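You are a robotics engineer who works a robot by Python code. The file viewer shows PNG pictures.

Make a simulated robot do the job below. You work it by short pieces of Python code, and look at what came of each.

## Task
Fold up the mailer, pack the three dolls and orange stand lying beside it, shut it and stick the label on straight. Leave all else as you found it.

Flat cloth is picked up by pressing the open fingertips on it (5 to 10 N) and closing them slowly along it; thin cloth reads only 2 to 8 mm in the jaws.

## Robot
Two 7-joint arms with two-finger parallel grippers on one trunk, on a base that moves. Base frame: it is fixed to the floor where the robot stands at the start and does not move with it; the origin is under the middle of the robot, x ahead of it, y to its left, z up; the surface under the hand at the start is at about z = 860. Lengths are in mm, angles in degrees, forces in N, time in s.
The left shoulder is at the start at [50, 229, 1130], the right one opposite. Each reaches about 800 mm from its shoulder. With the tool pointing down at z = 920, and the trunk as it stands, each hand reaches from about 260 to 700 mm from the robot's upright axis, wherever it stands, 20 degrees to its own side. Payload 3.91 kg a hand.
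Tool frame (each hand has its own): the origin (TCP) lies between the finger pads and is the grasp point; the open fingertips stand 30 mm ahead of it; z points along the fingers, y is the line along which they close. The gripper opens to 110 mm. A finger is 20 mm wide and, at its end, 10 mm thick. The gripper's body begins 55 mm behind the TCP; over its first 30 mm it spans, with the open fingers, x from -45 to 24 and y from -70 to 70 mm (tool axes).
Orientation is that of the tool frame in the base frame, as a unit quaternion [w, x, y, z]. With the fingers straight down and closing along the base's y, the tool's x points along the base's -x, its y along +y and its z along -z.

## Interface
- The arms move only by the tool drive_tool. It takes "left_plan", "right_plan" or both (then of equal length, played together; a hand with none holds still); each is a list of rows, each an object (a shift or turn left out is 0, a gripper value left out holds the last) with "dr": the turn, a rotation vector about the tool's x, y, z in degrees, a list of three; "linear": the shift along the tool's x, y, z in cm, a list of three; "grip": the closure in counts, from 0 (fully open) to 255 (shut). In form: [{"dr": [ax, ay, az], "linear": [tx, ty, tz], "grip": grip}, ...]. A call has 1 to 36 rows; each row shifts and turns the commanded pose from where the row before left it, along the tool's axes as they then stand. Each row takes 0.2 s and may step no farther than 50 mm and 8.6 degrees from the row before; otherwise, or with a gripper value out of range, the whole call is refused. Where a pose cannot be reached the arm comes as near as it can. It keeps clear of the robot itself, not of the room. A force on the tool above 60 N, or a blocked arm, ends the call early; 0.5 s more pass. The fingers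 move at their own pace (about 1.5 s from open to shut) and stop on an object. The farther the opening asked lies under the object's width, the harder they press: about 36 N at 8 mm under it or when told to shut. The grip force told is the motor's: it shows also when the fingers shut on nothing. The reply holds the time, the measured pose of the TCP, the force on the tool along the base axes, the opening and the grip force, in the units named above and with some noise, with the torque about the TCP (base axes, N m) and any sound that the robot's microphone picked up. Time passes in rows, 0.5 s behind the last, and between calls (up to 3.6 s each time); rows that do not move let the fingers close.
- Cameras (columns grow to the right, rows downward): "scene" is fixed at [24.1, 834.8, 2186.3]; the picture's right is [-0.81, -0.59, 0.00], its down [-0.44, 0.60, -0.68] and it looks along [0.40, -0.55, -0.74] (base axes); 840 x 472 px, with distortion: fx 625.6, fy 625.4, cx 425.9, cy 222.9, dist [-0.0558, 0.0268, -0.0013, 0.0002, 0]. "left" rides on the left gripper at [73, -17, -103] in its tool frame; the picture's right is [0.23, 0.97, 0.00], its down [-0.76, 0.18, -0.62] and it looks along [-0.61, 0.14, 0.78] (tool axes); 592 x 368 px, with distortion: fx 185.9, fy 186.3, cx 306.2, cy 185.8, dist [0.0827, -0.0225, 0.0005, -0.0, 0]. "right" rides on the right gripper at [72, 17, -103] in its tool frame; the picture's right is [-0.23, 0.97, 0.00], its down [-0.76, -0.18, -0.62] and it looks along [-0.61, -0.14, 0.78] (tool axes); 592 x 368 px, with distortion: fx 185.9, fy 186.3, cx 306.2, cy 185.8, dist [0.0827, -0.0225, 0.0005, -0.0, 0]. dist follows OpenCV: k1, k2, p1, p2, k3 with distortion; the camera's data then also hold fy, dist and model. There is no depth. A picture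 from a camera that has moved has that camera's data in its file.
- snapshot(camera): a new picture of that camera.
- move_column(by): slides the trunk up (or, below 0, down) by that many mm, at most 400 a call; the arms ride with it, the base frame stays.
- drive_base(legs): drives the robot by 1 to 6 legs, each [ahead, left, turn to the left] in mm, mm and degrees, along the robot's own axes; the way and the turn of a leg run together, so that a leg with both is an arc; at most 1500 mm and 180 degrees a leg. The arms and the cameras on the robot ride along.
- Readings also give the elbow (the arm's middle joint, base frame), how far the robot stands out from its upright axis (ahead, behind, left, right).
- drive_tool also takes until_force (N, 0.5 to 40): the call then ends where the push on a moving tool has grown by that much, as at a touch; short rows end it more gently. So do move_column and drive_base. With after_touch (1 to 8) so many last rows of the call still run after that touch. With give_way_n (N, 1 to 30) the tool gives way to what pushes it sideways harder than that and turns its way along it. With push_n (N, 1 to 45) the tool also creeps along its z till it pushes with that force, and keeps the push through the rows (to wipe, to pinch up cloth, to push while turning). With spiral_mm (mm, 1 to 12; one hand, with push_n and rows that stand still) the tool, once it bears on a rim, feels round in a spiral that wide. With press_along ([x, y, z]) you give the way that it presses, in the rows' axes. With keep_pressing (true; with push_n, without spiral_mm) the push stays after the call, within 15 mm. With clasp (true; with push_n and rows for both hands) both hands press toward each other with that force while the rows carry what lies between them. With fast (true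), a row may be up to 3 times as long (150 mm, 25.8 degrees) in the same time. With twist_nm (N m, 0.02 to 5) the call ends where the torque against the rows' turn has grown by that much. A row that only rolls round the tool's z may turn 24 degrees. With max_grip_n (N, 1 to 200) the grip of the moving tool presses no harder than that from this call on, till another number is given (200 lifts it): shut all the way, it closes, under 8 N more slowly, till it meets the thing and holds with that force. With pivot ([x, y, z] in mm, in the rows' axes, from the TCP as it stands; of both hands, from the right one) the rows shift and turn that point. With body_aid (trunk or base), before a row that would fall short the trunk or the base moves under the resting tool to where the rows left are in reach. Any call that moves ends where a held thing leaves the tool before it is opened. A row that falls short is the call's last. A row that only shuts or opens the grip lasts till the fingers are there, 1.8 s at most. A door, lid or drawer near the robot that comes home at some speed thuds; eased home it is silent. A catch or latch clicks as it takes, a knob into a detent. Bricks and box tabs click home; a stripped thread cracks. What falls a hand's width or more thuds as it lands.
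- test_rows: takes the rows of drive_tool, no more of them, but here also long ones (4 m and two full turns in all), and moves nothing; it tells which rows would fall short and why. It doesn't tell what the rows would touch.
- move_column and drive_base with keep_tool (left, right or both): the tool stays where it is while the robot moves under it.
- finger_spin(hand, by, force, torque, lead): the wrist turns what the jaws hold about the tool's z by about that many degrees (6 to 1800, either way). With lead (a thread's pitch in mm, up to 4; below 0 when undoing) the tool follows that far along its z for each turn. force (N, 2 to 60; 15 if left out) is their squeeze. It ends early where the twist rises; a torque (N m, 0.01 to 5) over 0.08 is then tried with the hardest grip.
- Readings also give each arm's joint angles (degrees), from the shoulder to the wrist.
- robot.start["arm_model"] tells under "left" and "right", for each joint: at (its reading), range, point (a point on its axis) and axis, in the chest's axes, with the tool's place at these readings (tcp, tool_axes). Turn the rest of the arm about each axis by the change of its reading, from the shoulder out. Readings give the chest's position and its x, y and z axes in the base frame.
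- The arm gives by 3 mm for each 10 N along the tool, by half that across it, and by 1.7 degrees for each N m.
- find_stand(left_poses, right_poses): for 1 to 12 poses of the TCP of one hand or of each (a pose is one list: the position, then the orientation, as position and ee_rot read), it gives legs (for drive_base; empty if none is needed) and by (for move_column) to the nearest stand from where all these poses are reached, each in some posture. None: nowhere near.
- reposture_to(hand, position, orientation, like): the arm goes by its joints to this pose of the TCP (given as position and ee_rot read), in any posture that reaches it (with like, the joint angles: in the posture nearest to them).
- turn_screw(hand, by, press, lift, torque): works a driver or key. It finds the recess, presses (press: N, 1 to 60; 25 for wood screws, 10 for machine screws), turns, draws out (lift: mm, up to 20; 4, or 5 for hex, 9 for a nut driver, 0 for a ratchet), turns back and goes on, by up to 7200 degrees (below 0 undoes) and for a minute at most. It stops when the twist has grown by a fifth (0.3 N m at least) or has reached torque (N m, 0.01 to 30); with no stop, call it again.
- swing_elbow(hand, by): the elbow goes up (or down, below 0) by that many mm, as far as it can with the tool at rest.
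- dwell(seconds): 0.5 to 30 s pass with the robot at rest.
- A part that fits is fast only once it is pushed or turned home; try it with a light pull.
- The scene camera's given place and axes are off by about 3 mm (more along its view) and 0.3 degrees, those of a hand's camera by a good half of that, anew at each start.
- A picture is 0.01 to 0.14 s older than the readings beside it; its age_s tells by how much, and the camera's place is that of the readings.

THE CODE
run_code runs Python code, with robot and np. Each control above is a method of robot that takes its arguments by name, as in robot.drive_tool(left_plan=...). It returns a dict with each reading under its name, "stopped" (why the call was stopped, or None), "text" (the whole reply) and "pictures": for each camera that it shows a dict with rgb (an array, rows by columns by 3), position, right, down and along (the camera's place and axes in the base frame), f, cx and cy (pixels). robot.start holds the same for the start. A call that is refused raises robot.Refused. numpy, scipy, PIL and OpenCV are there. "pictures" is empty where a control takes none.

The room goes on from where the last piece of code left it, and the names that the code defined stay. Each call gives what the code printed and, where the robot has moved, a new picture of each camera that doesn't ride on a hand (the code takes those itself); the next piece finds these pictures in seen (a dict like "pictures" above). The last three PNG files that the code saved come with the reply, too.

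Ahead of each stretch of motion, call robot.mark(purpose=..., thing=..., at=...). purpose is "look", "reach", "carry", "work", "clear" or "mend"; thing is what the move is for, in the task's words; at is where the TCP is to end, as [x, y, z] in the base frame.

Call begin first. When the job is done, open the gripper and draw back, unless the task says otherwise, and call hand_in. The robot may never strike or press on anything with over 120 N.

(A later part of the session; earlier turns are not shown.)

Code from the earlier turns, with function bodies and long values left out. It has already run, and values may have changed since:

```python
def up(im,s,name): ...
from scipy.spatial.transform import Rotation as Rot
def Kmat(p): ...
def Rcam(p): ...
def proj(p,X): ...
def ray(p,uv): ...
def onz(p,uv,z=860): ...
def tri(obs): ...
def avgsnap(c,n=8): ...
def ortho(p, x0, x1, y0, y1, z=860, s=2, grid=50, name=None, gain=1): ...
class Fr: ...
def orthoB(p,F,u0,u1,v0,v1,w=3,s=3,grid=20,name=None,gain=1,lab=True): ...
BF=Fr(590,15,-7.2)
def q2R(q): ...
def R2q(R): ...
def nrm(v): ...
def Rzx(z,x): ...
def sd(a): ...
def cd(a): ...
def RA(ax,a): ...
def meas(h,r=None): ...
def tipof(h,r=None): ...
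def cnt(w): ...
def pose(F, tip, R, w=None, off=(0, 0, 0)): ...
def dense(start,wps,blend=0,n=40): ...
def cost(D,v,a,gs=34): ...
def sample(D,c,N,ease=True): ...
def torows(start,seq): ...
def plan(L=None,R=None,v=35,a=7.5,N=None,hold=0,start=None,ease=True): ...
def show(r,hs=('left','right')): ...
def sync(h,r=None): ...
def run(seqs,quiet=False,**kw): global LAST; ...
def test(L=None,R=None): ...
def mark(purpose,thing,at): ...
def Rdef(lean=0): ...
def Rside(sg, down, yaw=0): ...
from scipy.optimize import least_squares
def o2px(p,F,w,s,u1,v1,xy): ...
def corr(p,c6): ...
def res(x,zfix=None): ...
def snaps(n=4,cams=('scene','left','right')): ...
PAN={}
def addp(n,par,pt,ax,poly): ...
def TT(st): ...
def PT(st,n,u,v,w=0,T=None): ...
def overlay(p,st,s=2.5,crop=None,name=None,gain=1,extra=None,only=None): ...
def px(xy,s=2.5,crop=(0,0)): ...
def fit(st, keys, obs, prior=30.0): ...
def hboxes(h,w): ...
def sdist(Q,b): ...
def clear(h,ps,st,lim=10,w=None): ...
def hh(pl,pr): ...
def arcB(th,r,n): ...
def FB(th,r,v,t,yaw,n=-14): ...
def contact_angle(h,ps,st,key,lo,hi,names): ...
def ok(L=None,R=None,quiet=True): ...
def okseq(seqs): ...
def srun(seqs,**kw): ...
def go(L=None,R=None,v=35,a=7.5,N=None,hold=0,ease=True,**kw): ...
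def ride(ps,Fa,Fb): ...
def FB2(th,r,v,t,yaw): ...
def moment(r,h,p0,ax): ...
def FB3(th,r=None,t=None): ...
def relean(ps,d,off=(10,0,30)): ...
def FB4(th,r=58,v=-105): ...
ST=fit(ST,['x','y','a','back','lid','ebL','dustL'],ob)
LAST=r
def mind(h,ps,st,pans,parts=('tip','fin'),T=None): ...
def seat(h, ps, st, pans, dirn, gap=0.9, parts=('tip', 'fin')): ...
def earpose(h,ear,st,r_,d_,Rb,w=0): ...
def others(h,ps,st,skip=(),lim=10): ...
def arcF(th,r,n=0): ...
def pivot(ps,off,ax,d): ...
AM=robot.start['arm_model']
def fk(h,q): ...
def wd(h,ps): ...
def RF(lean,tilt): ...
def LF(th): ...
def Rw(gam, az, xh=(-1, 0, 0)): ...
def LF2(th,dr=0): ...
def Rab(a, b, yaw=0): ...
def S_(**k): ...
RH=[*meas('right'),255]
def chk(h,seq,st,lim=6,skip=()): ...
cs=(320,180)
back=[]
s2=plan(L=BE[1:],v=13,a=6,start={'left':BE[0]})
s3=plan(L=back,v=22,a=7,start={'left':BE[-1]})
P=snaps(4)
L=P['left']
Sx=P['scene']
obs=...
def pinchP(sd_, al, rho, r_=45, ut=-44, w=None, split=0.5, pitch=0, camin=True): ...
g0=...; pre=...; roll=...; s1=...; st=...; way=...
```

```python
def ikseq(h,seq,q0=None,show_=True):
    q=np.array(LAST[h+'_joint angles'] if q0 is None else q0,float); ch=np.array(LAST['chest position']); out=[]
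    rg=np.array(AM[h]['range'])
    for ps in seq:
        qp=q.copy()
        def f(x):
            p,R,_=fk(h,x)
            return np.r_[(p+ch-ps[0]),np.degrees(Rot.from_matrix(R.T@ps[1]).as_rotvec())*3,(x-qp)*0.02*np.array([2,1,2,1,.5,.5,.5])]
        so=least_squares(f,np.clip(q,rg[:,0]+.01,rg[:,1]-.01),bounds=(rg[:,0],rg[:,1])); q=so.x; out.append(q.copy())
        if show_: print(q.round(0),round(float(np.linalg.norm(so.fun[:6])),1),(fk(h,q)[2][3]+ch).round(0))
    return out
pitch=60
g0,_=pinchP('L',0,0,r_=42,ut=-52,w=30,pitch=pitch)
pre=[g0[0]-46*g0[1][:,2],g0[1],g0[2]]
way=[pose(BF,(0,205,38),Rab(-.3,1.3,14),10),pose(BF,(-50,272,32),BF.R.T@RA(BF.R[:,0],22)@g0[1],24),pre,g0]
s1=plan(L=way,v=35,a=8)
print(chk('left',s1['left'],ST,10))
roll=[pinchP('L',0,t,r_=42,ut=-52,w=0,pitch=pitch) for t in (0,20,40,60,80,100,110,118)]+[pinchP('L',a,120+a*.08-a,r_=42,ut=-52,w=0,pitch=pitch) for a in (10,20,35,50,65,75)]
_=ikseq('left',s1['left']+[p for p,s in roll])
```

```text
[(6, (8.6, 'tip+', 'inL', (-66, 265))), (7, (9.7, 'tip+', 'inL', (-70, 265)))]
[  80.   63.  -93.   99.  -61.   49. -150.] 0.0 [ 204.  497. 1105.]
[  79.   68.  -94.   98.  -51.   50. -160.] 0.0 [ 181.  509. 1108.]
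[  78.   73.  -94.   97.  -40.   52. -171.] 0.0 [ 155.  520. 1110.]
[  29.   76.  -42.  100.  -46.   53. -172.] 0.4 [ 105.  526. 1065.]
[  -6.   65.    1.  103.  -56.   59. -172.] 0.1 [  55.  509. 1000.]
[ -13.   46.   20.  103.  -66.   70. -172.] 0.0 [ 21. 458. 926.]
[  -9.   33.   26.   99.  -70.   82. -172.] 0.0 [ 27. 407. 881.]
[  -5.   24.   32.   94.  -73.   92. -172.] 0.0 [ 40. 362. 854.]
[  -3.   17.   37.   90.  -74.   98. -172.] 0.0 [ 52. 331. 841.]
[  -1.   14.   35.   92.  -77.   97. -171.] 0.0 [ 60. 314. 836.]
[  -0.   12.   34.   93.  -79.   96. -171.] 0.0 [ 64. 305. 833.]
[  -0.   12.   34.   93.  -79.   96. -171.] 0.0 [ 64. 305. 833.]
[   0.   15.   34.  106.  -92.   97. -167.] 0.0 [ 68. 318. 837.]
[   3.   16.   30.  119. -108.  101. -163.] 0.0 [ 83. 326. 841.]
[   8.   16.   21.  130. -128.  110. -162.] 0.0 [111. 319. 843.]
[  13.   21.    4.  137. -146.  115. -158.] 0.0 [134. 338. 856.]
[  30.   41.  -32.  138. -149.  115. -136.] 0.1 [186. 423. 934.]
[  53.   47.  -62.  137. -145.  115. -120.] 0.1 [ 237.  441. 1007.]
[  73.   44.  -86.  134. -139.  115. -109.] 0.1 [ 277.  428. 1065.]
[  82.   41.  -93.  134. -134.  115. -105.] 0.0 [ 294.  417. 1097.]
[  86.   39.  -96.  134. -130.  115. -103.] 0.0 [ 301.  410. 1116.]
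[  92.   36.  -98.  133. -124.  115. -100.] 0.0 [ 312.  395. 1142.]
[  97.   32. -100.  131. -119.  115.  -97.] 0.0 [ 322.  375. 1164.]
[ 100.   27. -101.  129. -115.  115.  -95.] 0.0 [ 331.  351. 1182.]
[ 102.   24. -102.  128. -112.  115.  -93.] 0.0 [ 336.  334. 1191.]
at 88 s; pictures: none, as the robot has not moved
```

```python
PIT=80; UT=-50; RI=44
def scoop(h,sd_,al,el,W,gap=0,dep=28,pitch=PIT,ut=UT):
    # tool at elevation el, lower finger's pad under the panel's free edge (panel at angle al)
    sv=1 if sd_=='L' else -1
    Rw_=pinchP(sd_,el,0,pitch=pitch)[0][1]
    st=S_(**{'out'+sd_:al,'rim'+sd_:0,'in'+sd_:0})
    E=PT(st,'in'+sd_,ut-dep*cd(pitch),sv*268.8,-1.8)
    n=Rw_[:,1]*np.sign(Rw_[2,1])           # up-inward jaw direction
    tipc=E+Rw_[:,2]*dep+n*(W/2-gap)
    return [tipc-30*Rw_[:,2],Rw_,cnt(W)],st
pre,_=scoop('left','L',0,45,48,gap=7,dep=-8,ut=UT-6); ins,_=scoop('left','L',0,45,48,gap=3)
way=[pose(BF,(-10,205,45),Rab(-.25,.9,12),24),pose(BF,(-48,250,40),BF.R.T@pre[1],46),pre,ins]
s1=plan(L=way,v=30,a=8)
print(len(s1['left']),chk('left',s1['left'],ST,10))
lift=[scoop('left','L',a,45,w,gap=g) for a,w,g in ((0,46,0),(8,40,0),(16,33,0),(24,26,0),(32,18,0),(39,11,0),(45,5,0))]
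g1=pinchP('L',45,0,r_=RI,ut=UT,w=0,pitch=PIT)
roll=[pinchP('L',a,t,r_=RI,ut=UT,w=0,pitch=PIT) for a,t in ((55,5),(61,15),(58,30),(48,52),(35,74),(22,93),(10,108))]
for ps,st in [(ins,ST)]+lift+[g1]+roll: print(round(st['outL']),round(st['rimL']*2),BF.B(ps[0]+30*ps[1][:,2]).round(0),wd('left',ps),others('left',ps,st,(),12)[:2],others('left',ps,st,('inL',),14),hh(ps,RH)[0])
print(ok(way+[p for p,s in lift+[g1]+roll]))
_=ikseq('left',s1['left']+[p for p,s in lift+[g1]+roll])
```

```text
9 [(7, (7.0, 'tip+', 'inL', (-62, 265))), (8, (5.7, 'fin+', 'inL', (-62, 265)))]
0 0 [-50. 234.  -5.] 408 [(5.7, 'fin+', 'inL', (-62, 265)), (5.7, 'tip+', 'inL', (-44, 265))] [] (207.6, 'body', 'cam')
0 0 [-50. 233.  -3.] 407 [(2.8, 'fin+', 'inL', (-62, 265)), (2.8, 'tip+', 'inL', (-44, 265))] [] (205.9, 'body', 'cam')
8 0 [-50. 234.  16.] 402 [(2.6, 'fin+', 'inL', (-64, 265)), (2.6, 'tip+', 'inL', (-46, 265))] [] (203.8, 'tip-', 'cam')
16 0 [-50. 232.  34.] 397 [(2.3, 'fin+', 'inL', (-64, 265)), (2.3, 'tip+', 'inL', (-48, 265))] [] (196.4, 'tip-', 'cam')
24 0 [-50. 228.  51.] 392 [(1.9, 'fin+', 'inL', (-64, 265)), (1.9, 'tip+', 'inL', (-50, 265))] [] (188.0, 'tip-', 'cam')
32 0 [-50. 221.  67.] 386 [(1.6, 'fin+', 'inL', (-64, 265)), (1.6, 'tip+', 'inL', (-52, 265))] [] (179.1, 'tip-', 'cam')
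39 0 [-50. 213.  80.] 380 [(1.1, 'fin+', 'inL', (-64, 265)), (1.1, 'tip+', 'inL', (-52, 265))] [] (170.6, 'tip-', 'cam')
45 0 [-50. 205.  89.] 375 [(1.0, 'fin+', 'inL', (-58, 265)), (1.0, 'tip+', 'inL', (-45, 244))] [] (162.4, 'tip-', 'cam')
45 0 [-50. 205.  87.] 375 [(-0.0, 'fin+', 'inL', (-58, 265)), (-0.0, 'fin-', 'inL', (-61, 264))] [] (165.6, 'tip-', 'cam')
55 5 [-50. 186. 104.] 347 [(-0.0, 'fin+', 'inL', (-50, 265)), (0.0, 'fin-', 'inL', (-61, 264))] [] (141.1, 'body', 'cam')
61 15 [-50. 167. 113.] 332 [(-0.0, 'fin+', 'inL', (-50, 265)), (-0.0, 'fin-', 'inL', (-58, 265))] [] (97.5, 'body', 'cam')
58 30 [-50. 160. 113.] 330 [(-0.0, 'fin+', 'inL', (-61, 264)), (-0.0, 'fin-', 'inL', (-60, 265))] [] (71.6, 'body', 'cam')
48 52 [-50. 161. 105.] 332 [(-0.0, 'fin+', 'inL', (-61, 264)), (-0.0, 'fin-', 'inL', (-64, 265))] [] (53.0, 'body', 'cam')
35 74 [-50. 165.  91.] 335 [(-0.0, 'fin+', 'inL', (-64, 265)), (0.0, 'fin-', 'inL', (-61, 264))] [] (43.7, 'body', 'cam')
22 93 [-50. 169.  75.] 339 [(0.0, 'fin+', 'inL', (-54, 265)), (-0.0, 'fin-', 'inL', (-62, 265))] [] (42.8, 'body', 'cam')
10 108 [-50. 172.  60.] 342 [(-0.0, 'fin+', 'inL', (-61, 264)), (0.0, 'fin-', 'inL', (-64, 265))] [] (38.3, 'wrist', 'cam')
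True
[  80.   63.  -93.  100.  -65.   50. -146.] 0.0 [ 207.  495. 1106.]
[  81.   67.  -93.  102.  -62.   51. -149.] 0.0 [ 190.  505. 1110.]
[  81.   71.  -92.  103.  -59.   53. -153.] 0.0 [ 169.  515. 1115.]
[  81.   75.  -92.  104.  -56.   55. -158.] 0.0 [ 147.  523. 1118.]
[  81.   79.  -93.  104.  -52.   56. -167.] 0.0 [ 126.  529. 1120.]
[  49.   82.  -59.  104.  -54.   61. -172.] 0.6 [ 103.  533. 1101.]
[  17.   77.  -25.  103.  -61.   66. -172.] 0.3 [  90.  528. 1063.]
[  17.   73.  -26.  103.  -65.   65. -170.] 0.0 [  96.  522. 1045.]
[  17.   71.  -26.  104.  -68.   65. -168.] 0.0 [  99.  519. 1035.]
[  17.   71.  -26.  104.  -68.   65. -168.] 0.0 [  99.  519. 1035.]
[  18.   72.  -25.  105.  -67.   66. -166.] 0.0 [  99.  521. 1043.]
[  20.   73.  -24.  106.  -66.   67. -164.] 0.0 [ 100.  523. 1049.]
[  21.   74.  -23.  108.  -66.   69. -161.] 0.0 [ 102.  524. 1052.]
[  23.   73.  -22.  109.  -66.   70. -158.] 0.0 [ 105.  523. 1052.]
[  25.   72.  -21.  111.  -67.   71. -155.] 0.0 [ 109.  521. 1049.]
[  26.   71.  -21.  112.  -68.   73. -152.] 0.0 [ 114.  519. 1045.]
[  26.   71.  -21.  112.  -68.   72. -152.] 0.0 [ 114.  519. 1046.]
[  36.   58.  -19.  118.  -88.   92. -135.] 0.0 [ 166.  488. 1009.]
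[  47.   43.  -24.  122. -103.  115. -126.] 0.0 [231. 433. 987.]
[  61.   45.  -43.  122. -104.  115. -119.] 0.0 [ 257.  438. 1036.]
[  75.   44.  -63.  122. -105.  115. -114.] 0.0 [ 279.  432. 1082.]
[  83.   42.  -77.  121. -106.  115. -111.] 0.0 [ 292.  421. 1107.]
[  86.   39.  -85.  120. -108.  115. -108.] 0.0 [ 301.  410. 1116.]
[  85.   38.  -89.  120. -111.  115. -107.] 0.0 [ 305.  404. 1113.]
at 88 s; pictures: scene
```

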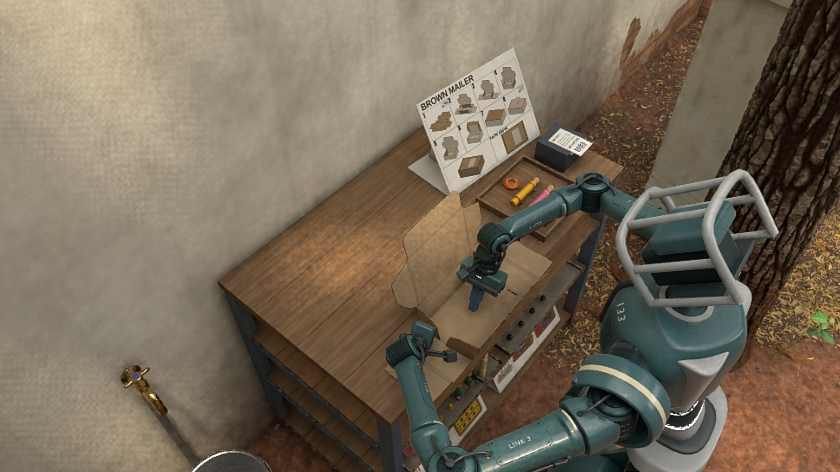

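```python
PIT=78; UT=-50; EL=53
pre,_=scoop('left','L',0,EL,56,gap=8,dep=-6,ut=UT-5,pitch=PIT); ins,_=scoop('left','L',0,EL,56,gap=3,pitch=PIT)
way=[pose(BF,(-10,200,45),Rab(-.25,.8,12),26),pose(BF,(-48,240,42),BF.R.T@pre[1],52),pre]
s1=plan(L=way,v=30,a=8)
print(len(s1['left']),chk('left',s1['left'],ST,10))
lift=[scoop('left','L',a,EL,w,gap=g,pitch=PIT) for a,w,g in ((0,55,0),(9,48,0),(18,41,0),(27,33,0),(36,25,0),(45,15,0),(53,5,0))]
g1=pinchP('L',EL,0,r_=RI,ut=UT,w=0,pitch=PIT)
roll=[pinchP('L',a,t,r_=RI,ut=UT,w=0,pitch=PIT) for a,t in ((60,6),(63,16),(58,31),(48,52),(35,74),(22,93),(10,108))]
print(ok(way+[ins]+[p for p,s in lift+[g1]+roll]))
_=ikseq('left',s1['left']+[ins]+[p for p,s in lift+[g1]+roll])
mark('reach','left side wall of the mailer',pre[0])
r=srun(s1)
P=snaps(3,('left','scene'))
EDG=[((416.5+.063*y0,y0,862),(416.5+.063*(y0+100),y0+100,862)) for y0 in (90,190,290)]
overlay(P['left'],ST,s=2.5,name='b.png',extra=EDG)
overlay(P['scene'],ST,s=5,crop=(320,180,600,420),name='a.png',extra=EDG)
```

```text
7 [(5, (9.8, 'tip+', 'inL', (-60, 265)))]
True
[  81.   63.  -93.  101.  -66.   50. -146.] 0.0 [ 207.  495. 1107.]
[  81.   67.  -92.  103.  -65.   52. -147.] 0.0 [ 188.  506. 1112.]
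[  82.   72.  -92.  105.  -63.   54. -149.] 0.0 [ 165.  516. 1117.]
[  82.   77.  -92.  108.  -63.   55. -154.] 0.0 [ 140.  525. 1121.]
[  82.   82.  -92.  110.  -63.   56. -161.] 0.0 [ 114.  532. 1124.]
[  80.   84.  -93.  110.  -62.   54. -166.] 0.0 [ 103.  534. 1124.]
[  79.   84.  -94.  109.  -61.   54. -168.] 0.0 [ 101.  535. 1123.]
[  77.   80.  -96.  110.  -64.   48. -166.] 0.0 [ 119.  531. 1116.]
[  77.   80.  -96.  110.  -64.   48. -165.] 0.0 [ 119.  531. 1116.]
[  79.   82.  -94.  111.  -64.   51. -163.] 0.0 [ 114.  532. 1120.]
[  81.   82.  -92.  112.  -64.   54. -161.] 0.0 [ 111.  533. 1124.]
[  83.   82.  -91.  114.  -64.   56. -158.] 0.0 [ 111.  533. 1126.]
[  85.   82.  -89.  115.  -64.   58. -154.] 0.0 [ 114.  532. 1128.]
[  86.   81.  -88.  116.  -65.   59. -151.] 0.0 [ 118.  531. 1130.]
[  87.   80.  -87.  118.  -66.   60. -147.] 0.0 [ 124.  530. 1132.]
[  87.   80.  -87.  118.  -66.   60. -148.] 0.0 [ 124.  530. 1131.]
[  91.   72.  -84.  122.  -79.   70. -131.] 0.0 [ 162.  518. 1138.]
[  93.   63.  -83.  124.  -88.   82. -120.] 0.0 [ 209.  495. 1146.]
[  94.   56.  -83.  124.  -93.   91. -115.] 0.0 [ 240.  474. 1149.]
[  93.   49.  -84.  123.  -99.  101. -111.] 0.0 [ 269.  448. 1147.]
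[  91.   43.  -86.  123. -104.  108. -108.] 0.0 [ 289.  427. 1139.]
[  89.   40.  -89.  122. -109.  112. -107.] 0.0 [ 300.  413. 1128.]
[  87.   39.  -91.  121. -112.  114. -107.] 0.0 [ 304.  406. 1119.]
t 90.1 stopped: None {}
left tipB [-56.3 258.4  18. ] err [-1.1  2.1  1.3] rot 0.3 F [0.0, -0.2, 0.3] w 55.8 gf 0.1 q [76.0, 84.1, -90.3, 108.6, -61.3, 54.6, -168.4]
right tipB [ 5.4 -4.3  3.6] err [ 2.9  1.4 11.1] rot 1.2 F [-0.5, -1.7, 23.1] w 0.0 gf 28.5 q [78.6, 19.3, -85.9, 89.9, -93.9, 73.4, -23.3]
  > left joints allow a turn about the tool's z of: [0.0, -340.0]
at 90 s; pictures: scene, b.png, a.png
```

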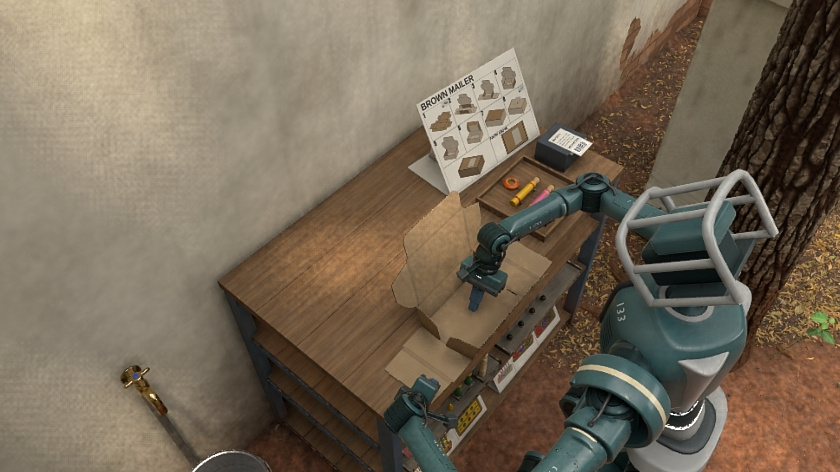

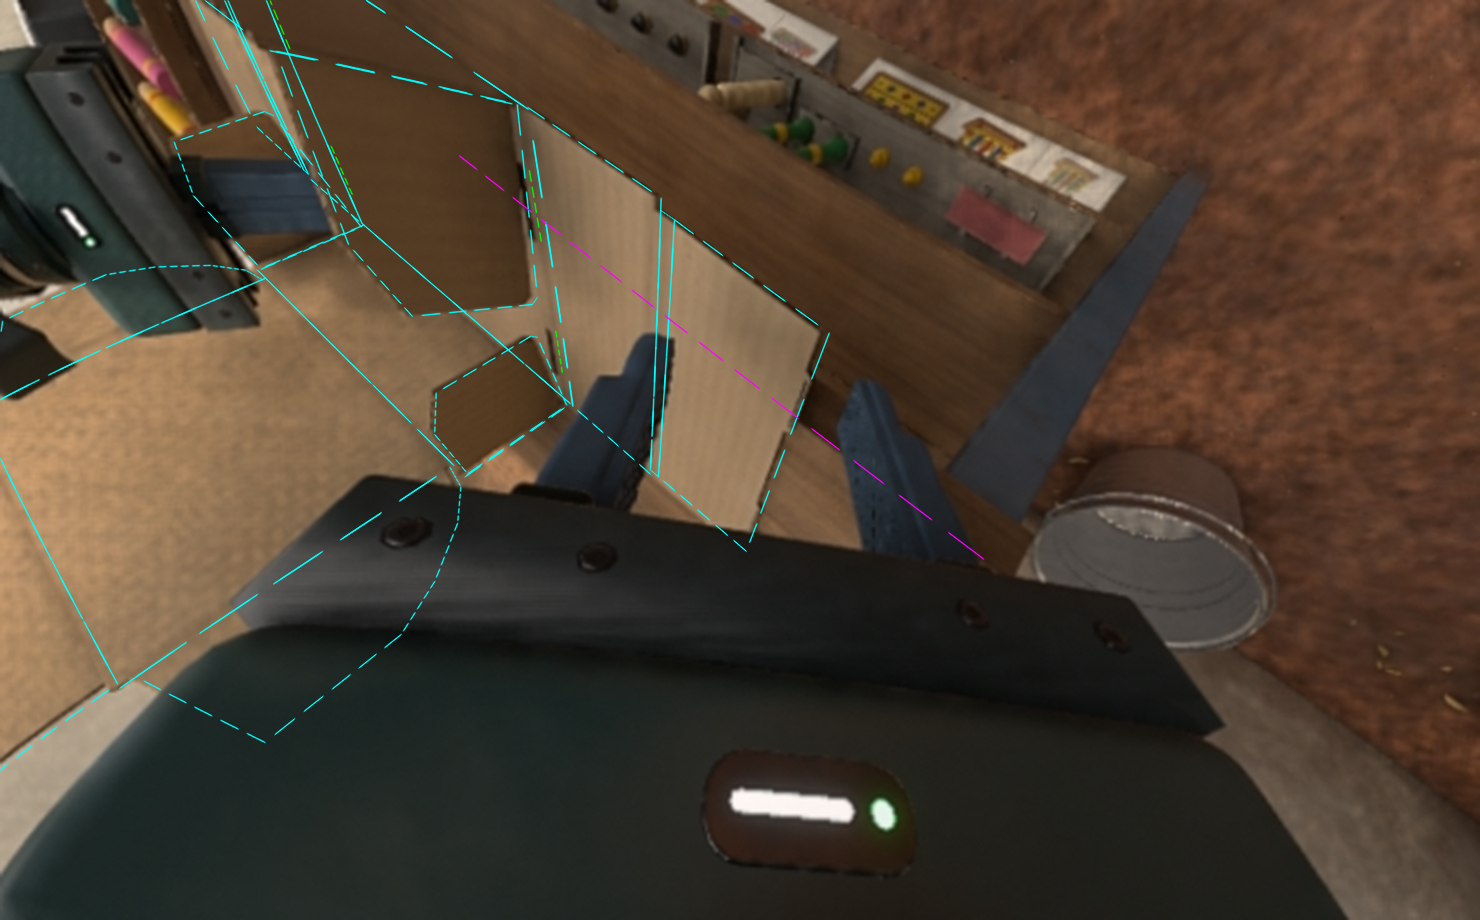

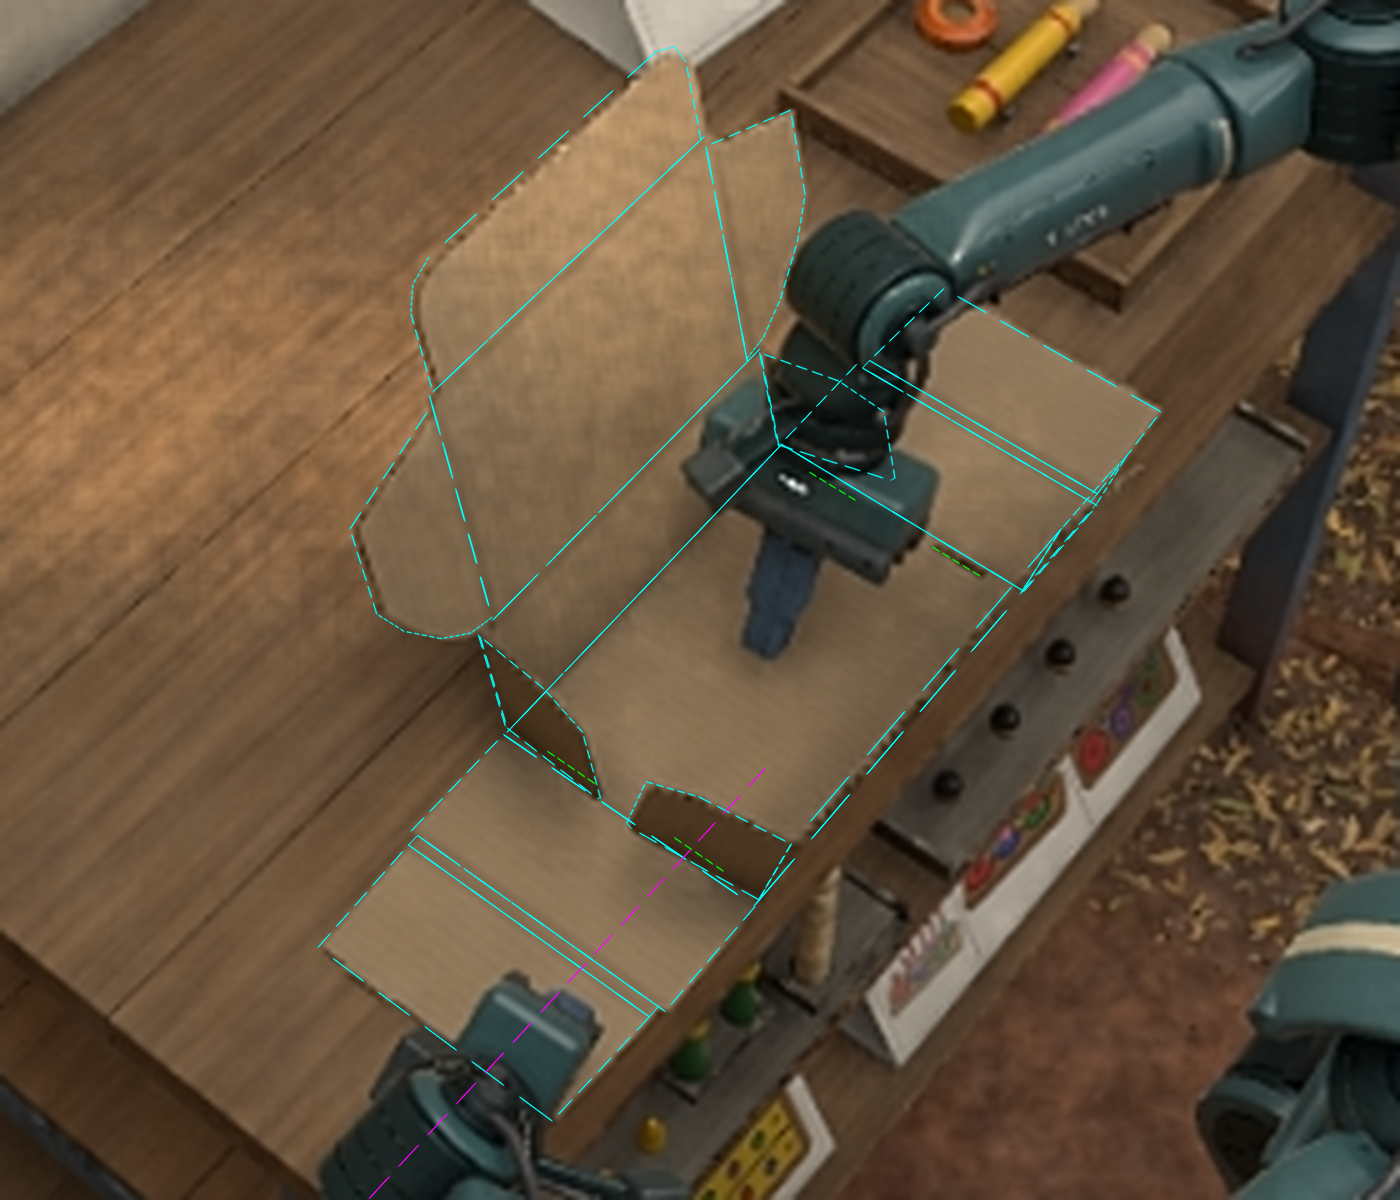

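```python
L=P['left']; Sx=P['scene']
obs=[(L,'outL',-77.5,189.5,px((657,194))),(L,'inL',-70.8,265.8,px((820,329))),(L,'efL',-79.3,115.3,px((512,103))),(L,'efL',-129.8,188,px((409,316))),(L,'ebL',129.8,188,px((431,391))),(L,'ebL',79.3,188,px((530,337))),
(Sx,'inL',70.8,265.8,px((323,948),5,cs)),(Sx,'inR',-70.8,-265.8,px((1160,407),5,cs)),(Sx,'dustL',269,170,px((355,535),5,cs)),(Sx,'dustR',269,-170,px((797,112),5,cs)),(Sx,'efL',-146,115.3,px((797,840),5,cs))]
st=fit(ST,['x','y','a','front','efL','back','ebL'],obs)
ST.update(st); BF.set(ST['x'],ST['y'],ST['a'],862)
ins,_=scoop('left','L',0,EL,56,gap=3,pitch=PIT)
lift=[scoop('left','L',a,EL,w,gap=g,pitch=PIT) for a,w,g in ((0,55,0),(9,48,0),(18,41,0),(27,33,0),(36,25,0),(45,15,0),(53,5,0))]
g1=pinchP('L',EL,0,r_=RI,ut=UT,w=0,pitch=PIT)
s1=plan(L=[ins],v=14,ease=False)
s2=plan(L=[p for p,s in lift+[g1]],v=15,start={'left':ins},hold=2)
print(len(s1['left']),len(s2['left']),[s[2] for s in s2['left']])
mark('work','left side wall of the mailer',g1[0][0])
r=srun({'left':s1['left']+s2['left']})
P=snaps(3,('left','scene'))
overlay(P['left'],g1[1],s=2.5,name='b.png')
overlay(P['scene'],g1[1],s=5,crop=(320,180,600,420),name='a.png')
```

```text
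{'x': 455.7, 'y': 33.9, 'a': -2.5, 'front': 76.8, 'efL': 74.7, 'back': 75.7, 'ebL': 79.7} res [-0.8  0.4  0.6 -0.1  0.2 -0.2  0.2 -0.5  0.7 -0.5  0.9 -2.4 -0.5 -1.   0.2  0.  -0.4 -2.  -1.1 -1.1 -0.2  0.2]
3 12 [131, 140, 151, 163, 176, 189, 205, 223, 241, 255, 255, 255]
t 93.2 stopped: None {}
left tipB [-51.9 194.2 100.1] err [-1.9  1.6  1.6] rot 0.6 F [-0.3, 3.7, 1.3] w 2.1 gf 35.7 q [85.4, 79.6, -85.1, 117.8, -66.8, 60.2, -146.6]
right tipB [ 4.7 -1.7  3.6] err [ 2.9  1.4 11.1] rot 1.2 F [-0.1, -1.3, 21.9] w 0.0 gf 28.4 q [78.5, 19.3, -86.0, 89.8, -94.0, 73.3, -23.4]
  > left joints allow a turn about the tool's z of: [20.0, -320.0]
at 93 s; pictures: scene, b.png, a.png
```

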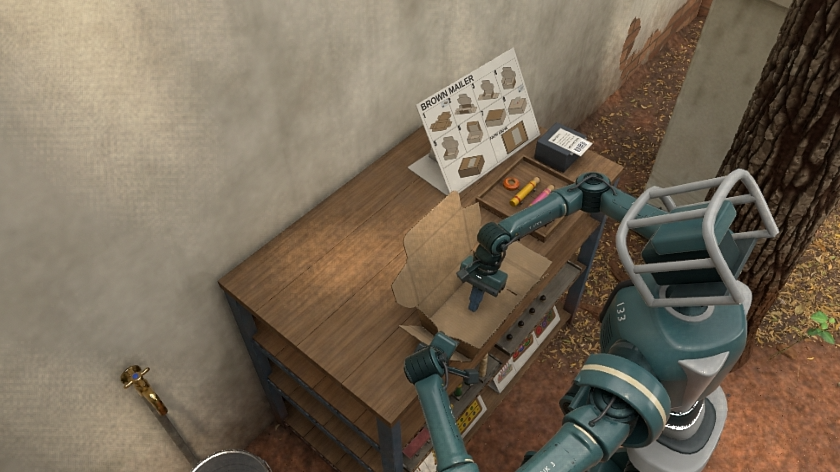

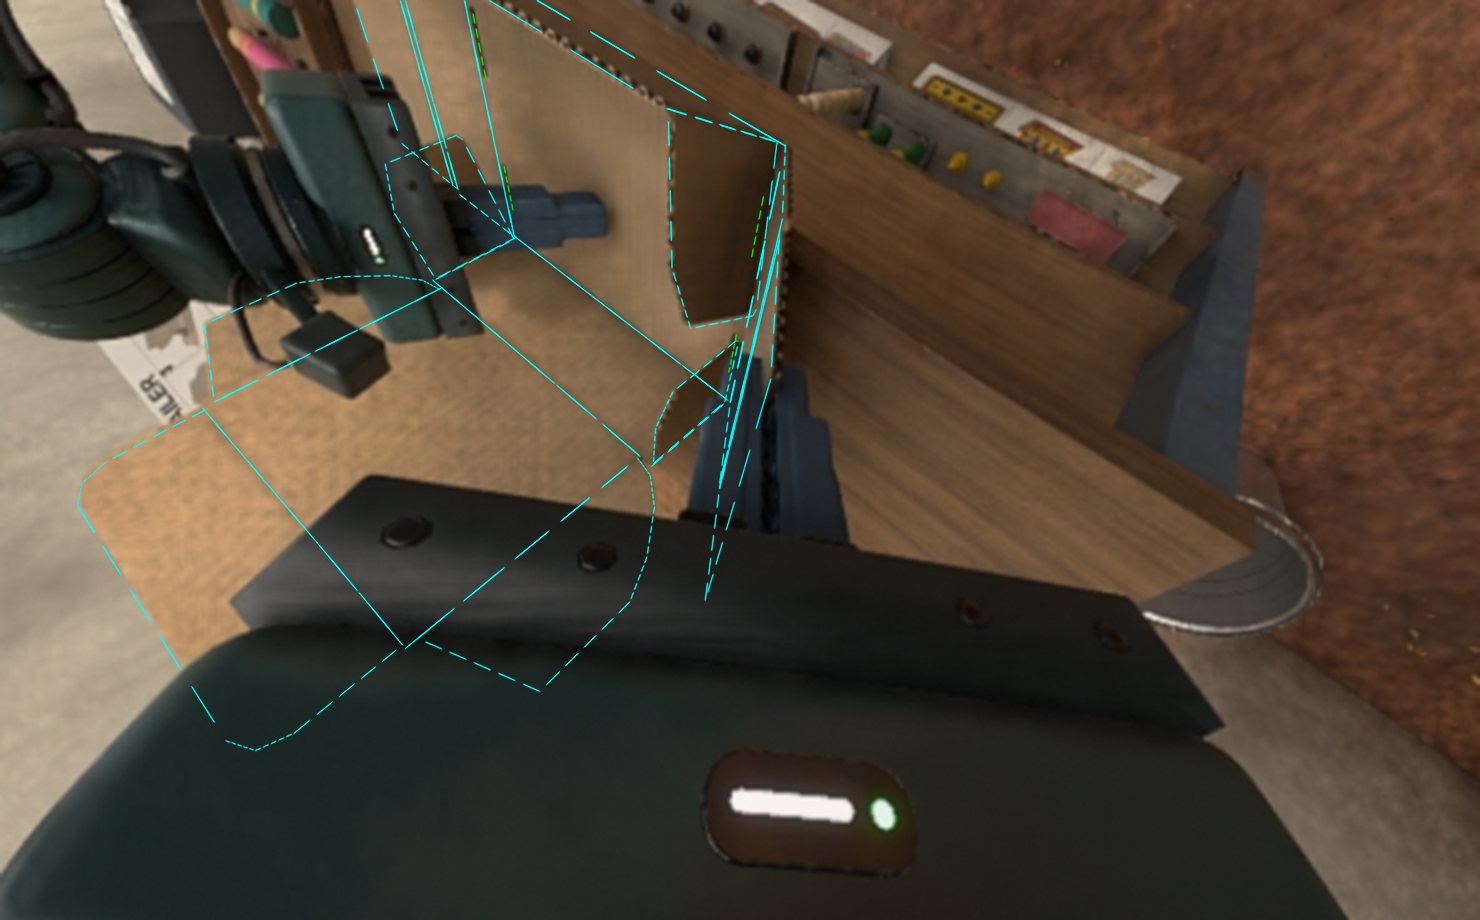

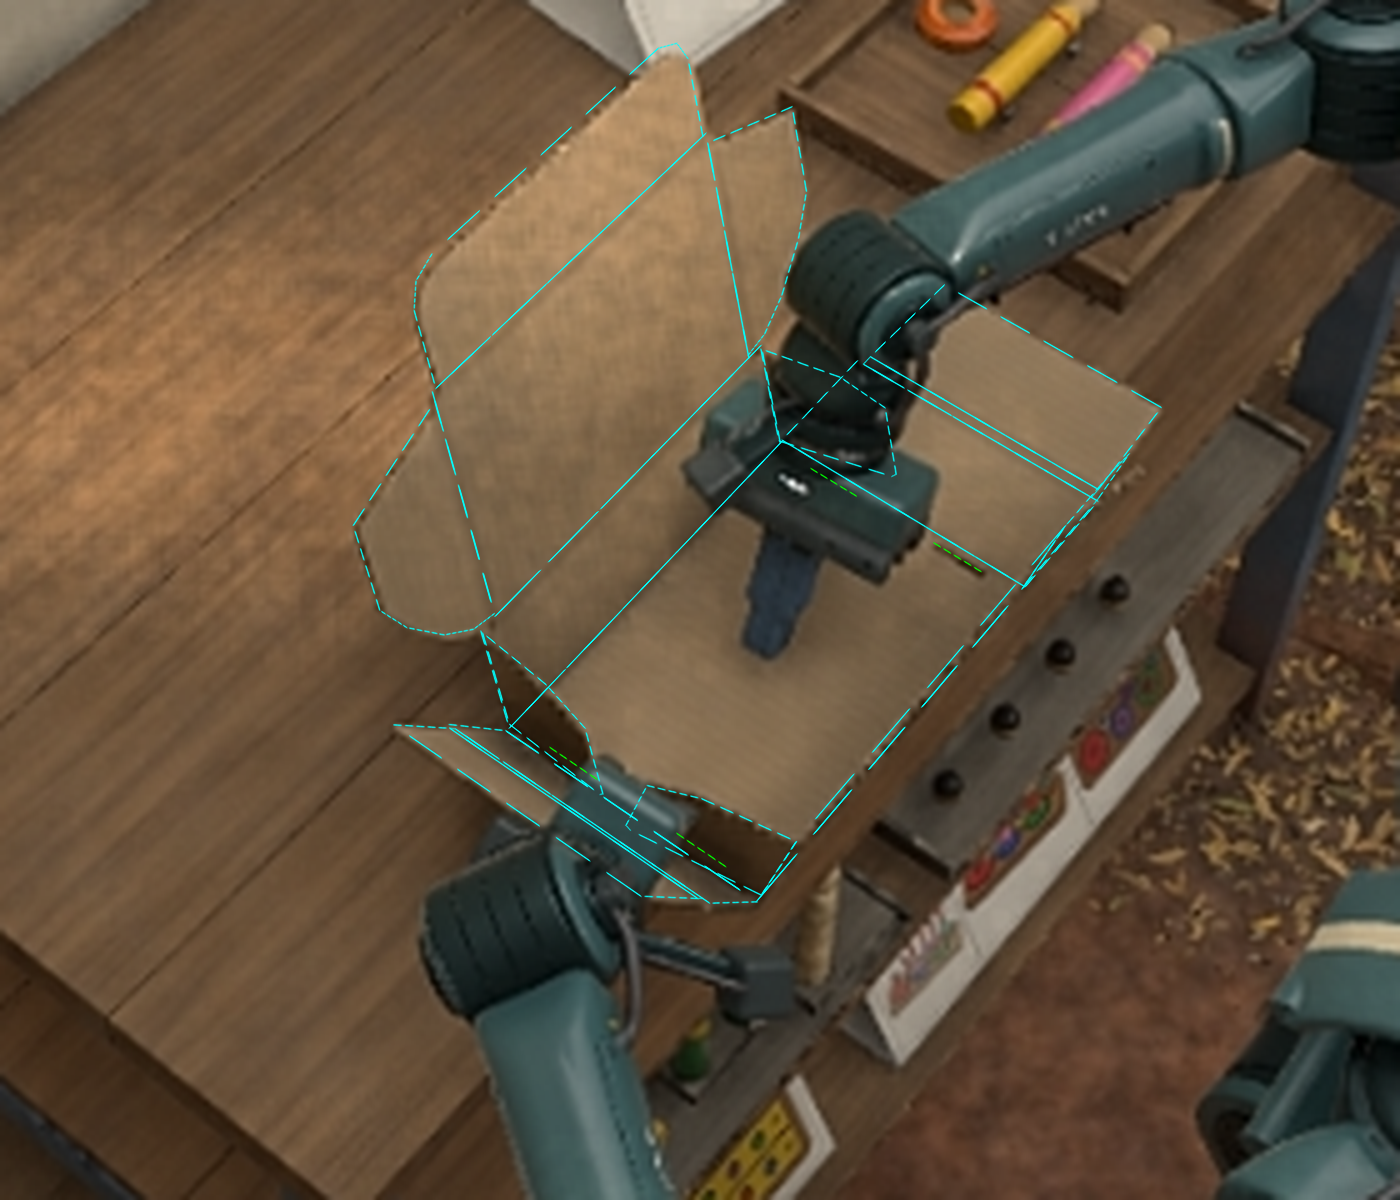

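```python
roll=[pinchP('L',a,t,r_=RI,ut=UT,w=0,pitch=PIT) for a,t in ((60,6),(63,16),(58,31),(48,52),(35,74),(22,93),(10,108))]
mark('work','left side wall of the mailer',roll[-1][0][0])
r=go(L=[p for p,s in roll[:4]],v=14,a=6.5)
def mom(h,st,pan):
    pt,ax=PAN[pan][1],PAN[pan][2]; Rq,tq=TT(st)[PAN[pan][0]]
    return round(moment(LAST,h,Rq@pt+tq,Rq@ax),3)
print(LAST['left_ft_torque'],[mom('left',roll[3][1],k) for k in ('outL','rimL','inL')])
P=snaps(4,('left','scene'))
overlay(P['left'],roll[3][1],s=5,crop=(200,20,420,220),name='b.png')
up(P['left']['rgb'][20:220,200:420],5,'c.png')
overlay(P['scene'],roll[3][1],s=5,crop=(320,180,600,420),name='a.png')
```

```text
t 95.3 stopped: None {}
left tipB [-52.1 160.4 105.9] err [-2.3 -0.5  1.2] rot 0.3 F [-2.1, 0.1, 2.0] w 2.1 gf 35.7 q [103.1, 48.2, -95.8, 123.3, -95.1, 94.1, -109.2]
right tipB [ 4.6 -1.7  3.6] err [ 2.9  1.4 11.1] rot 1.2 F [0.6, -1.3, 20.6] w 0.0 gf 28.4 q [78.6, 19.3, -86.1, 89.9, -94.0, 73.2, -23.3]
  > left joints allow a turn about the tool's z of: [60.0, -280.0]
[-0.14, -0.14, -0.01] [-0.061, -0.156, -0.16]
at 95 s; pictures: scene, b.png, c.png, a.png
```

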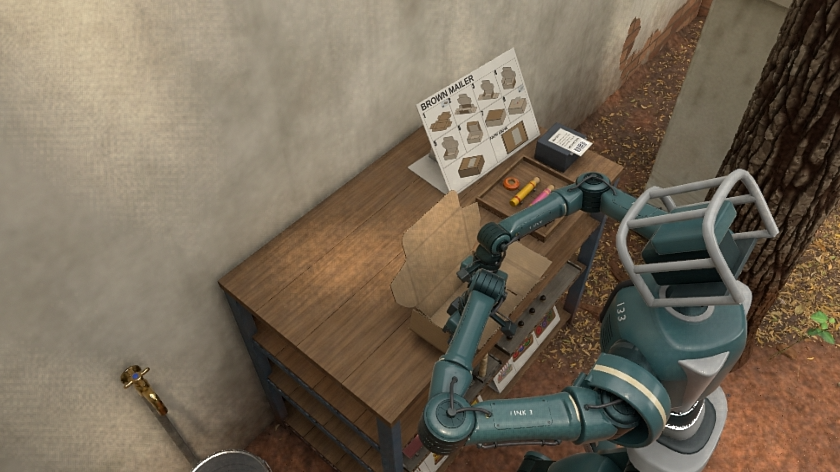

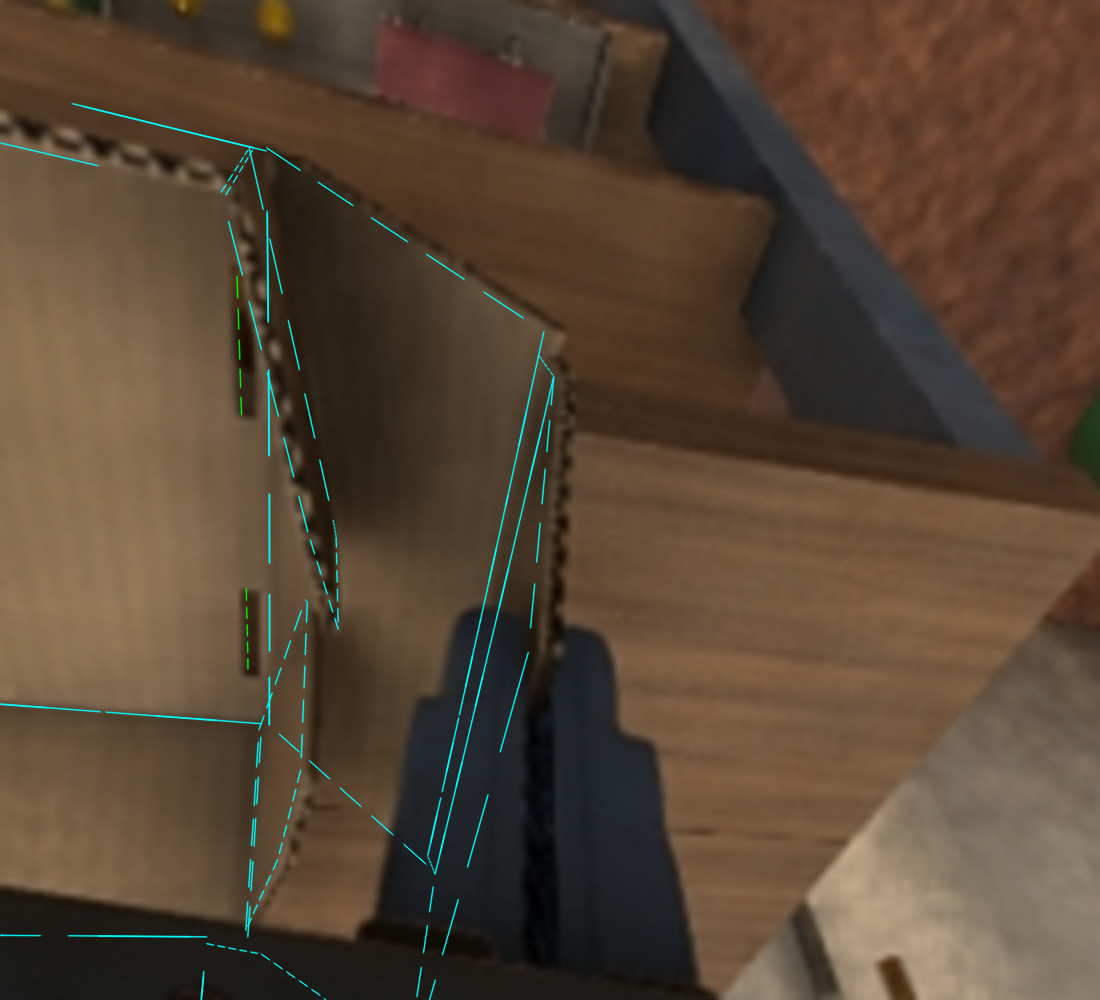

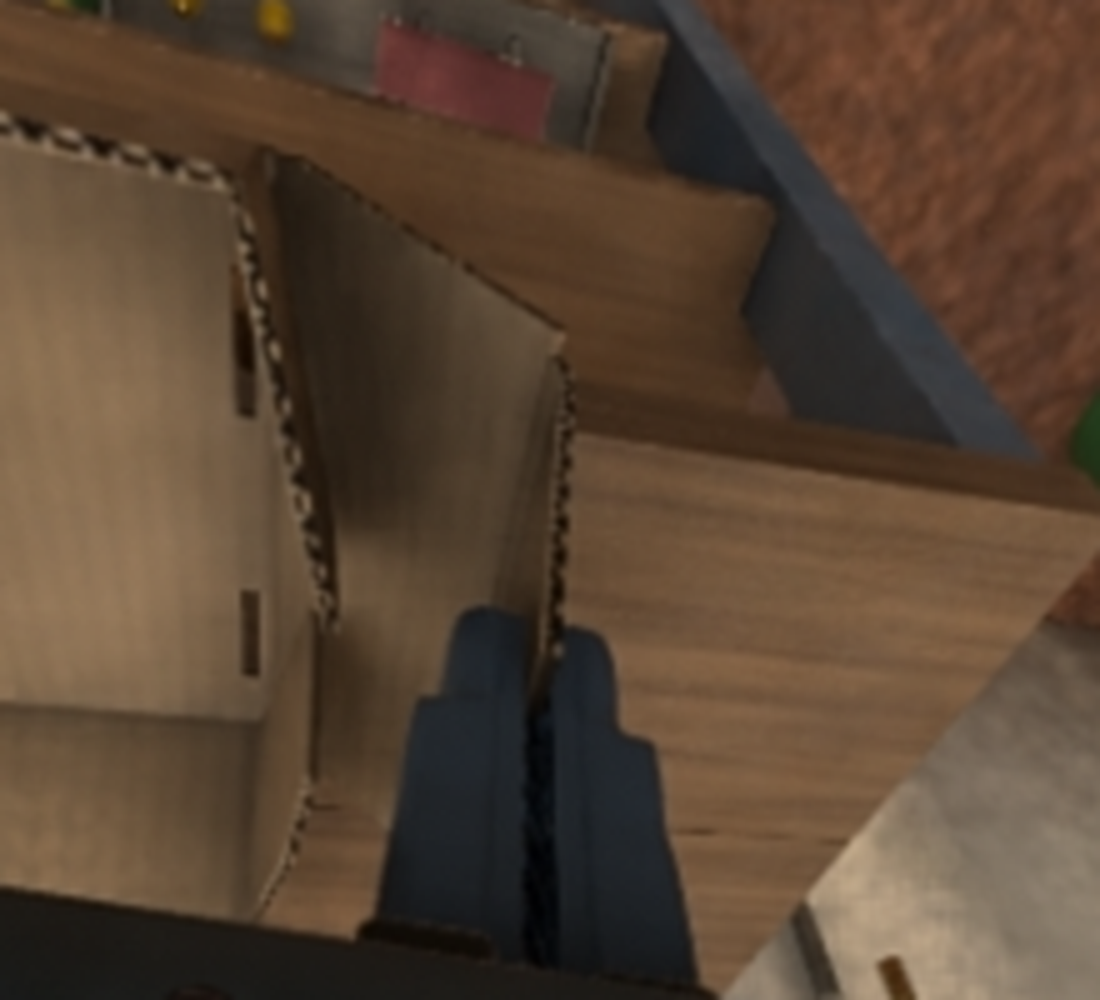

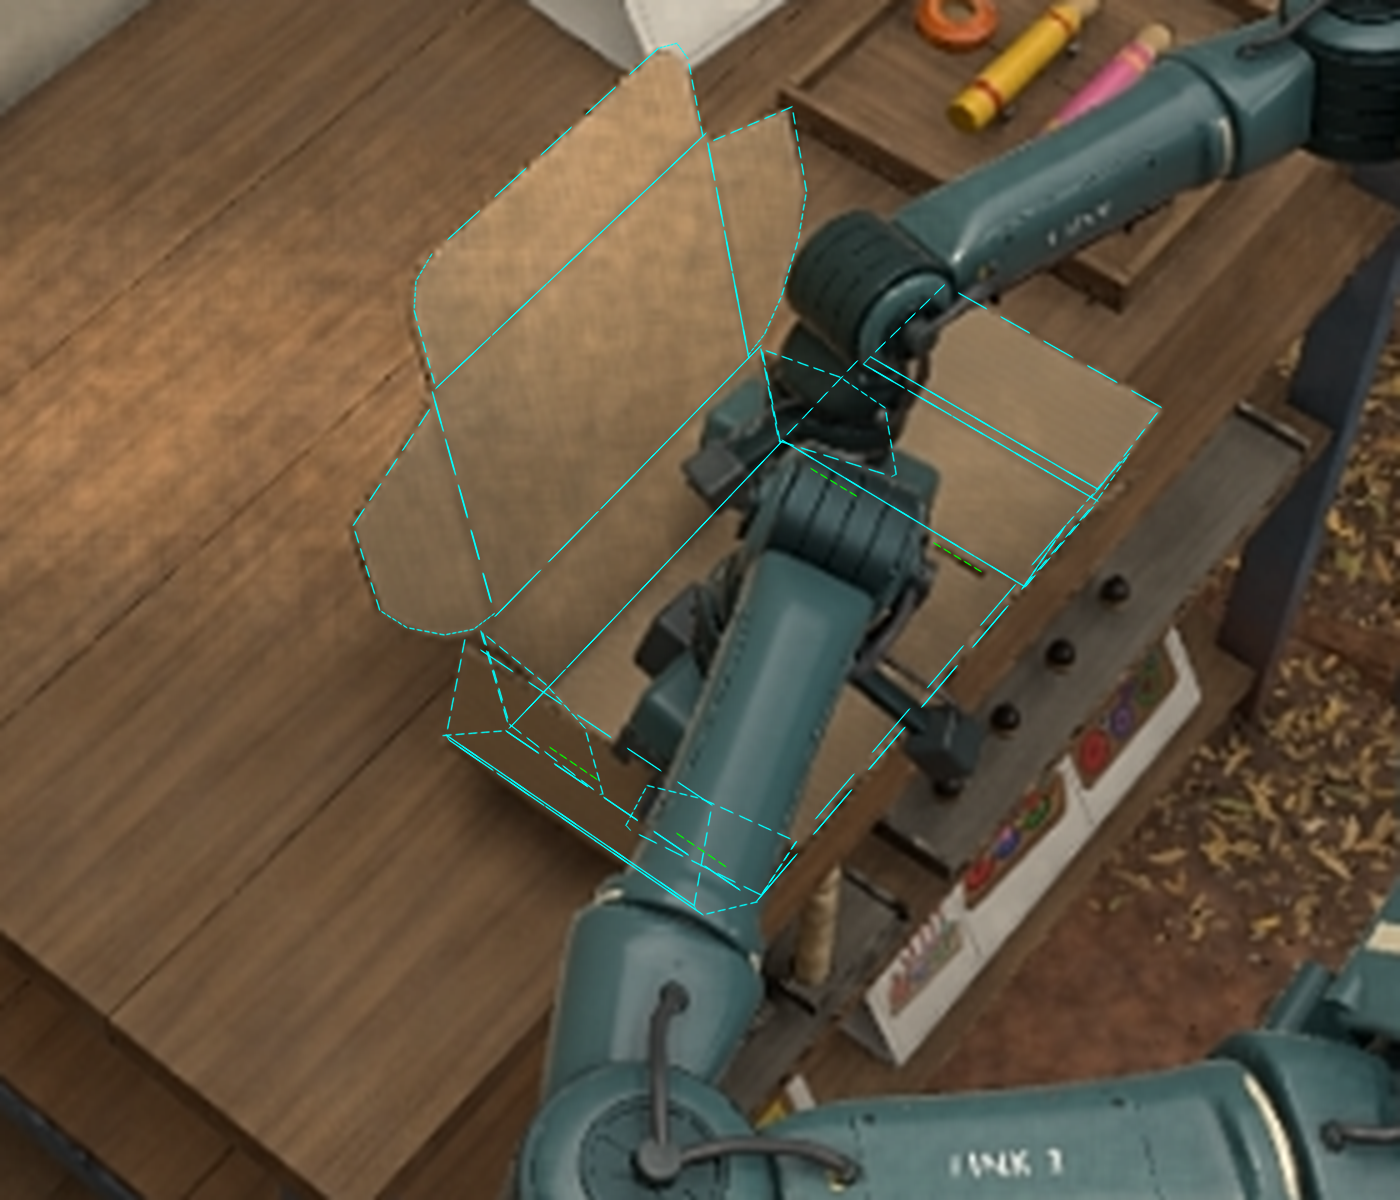

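```python
r=go(L=[p for p,s in roll[4:]],v=12,a=6)
print(LAST['left_ft_torque'],[mom('left',roll[-1][1],k) for k in ('outL','rimL','inL')])
P=snaps(4,('left','scene'))
overlay(P['left'],roll[-1][1],s=5,crop=(200,20,420,220),name='b.png')
up(P['left']['rgb'][20:220,200:420],5,'c.png')
overlay(P['scene'],roll[-1][1],s=5,crop=(320,180,600,420),name='a.png')
```

```text
t 97.0 stopped: None {}
left tipB [-51.3 173.   59.2] err [-1.3  1.6 -0.4] rot 0.2 F [0.1, -1.3, 1.9] w 2.1 gf 36.2 q [102.9, 35.8, -109.3, 120.9, -103.5, 100.1, -101.7]
right tipB [ 4.6 -1.7  3.6] err [ 2.9  1.4 11.1] rot 1.2 F [-0.6, -1.5, 22.5] w 0.0 gf 28.2 q [78.4, 19.3, -86.2, 89.8, -94.1, 73.0, -23.4]
  > left joints allow a turn about the tool's z of: [70.0, -280.0]
[-0.1, -0.1, -0.02] [0.09, -0.059, -0.073]
at 97 s; pictures: scene, b.png, c.png, a.png
```

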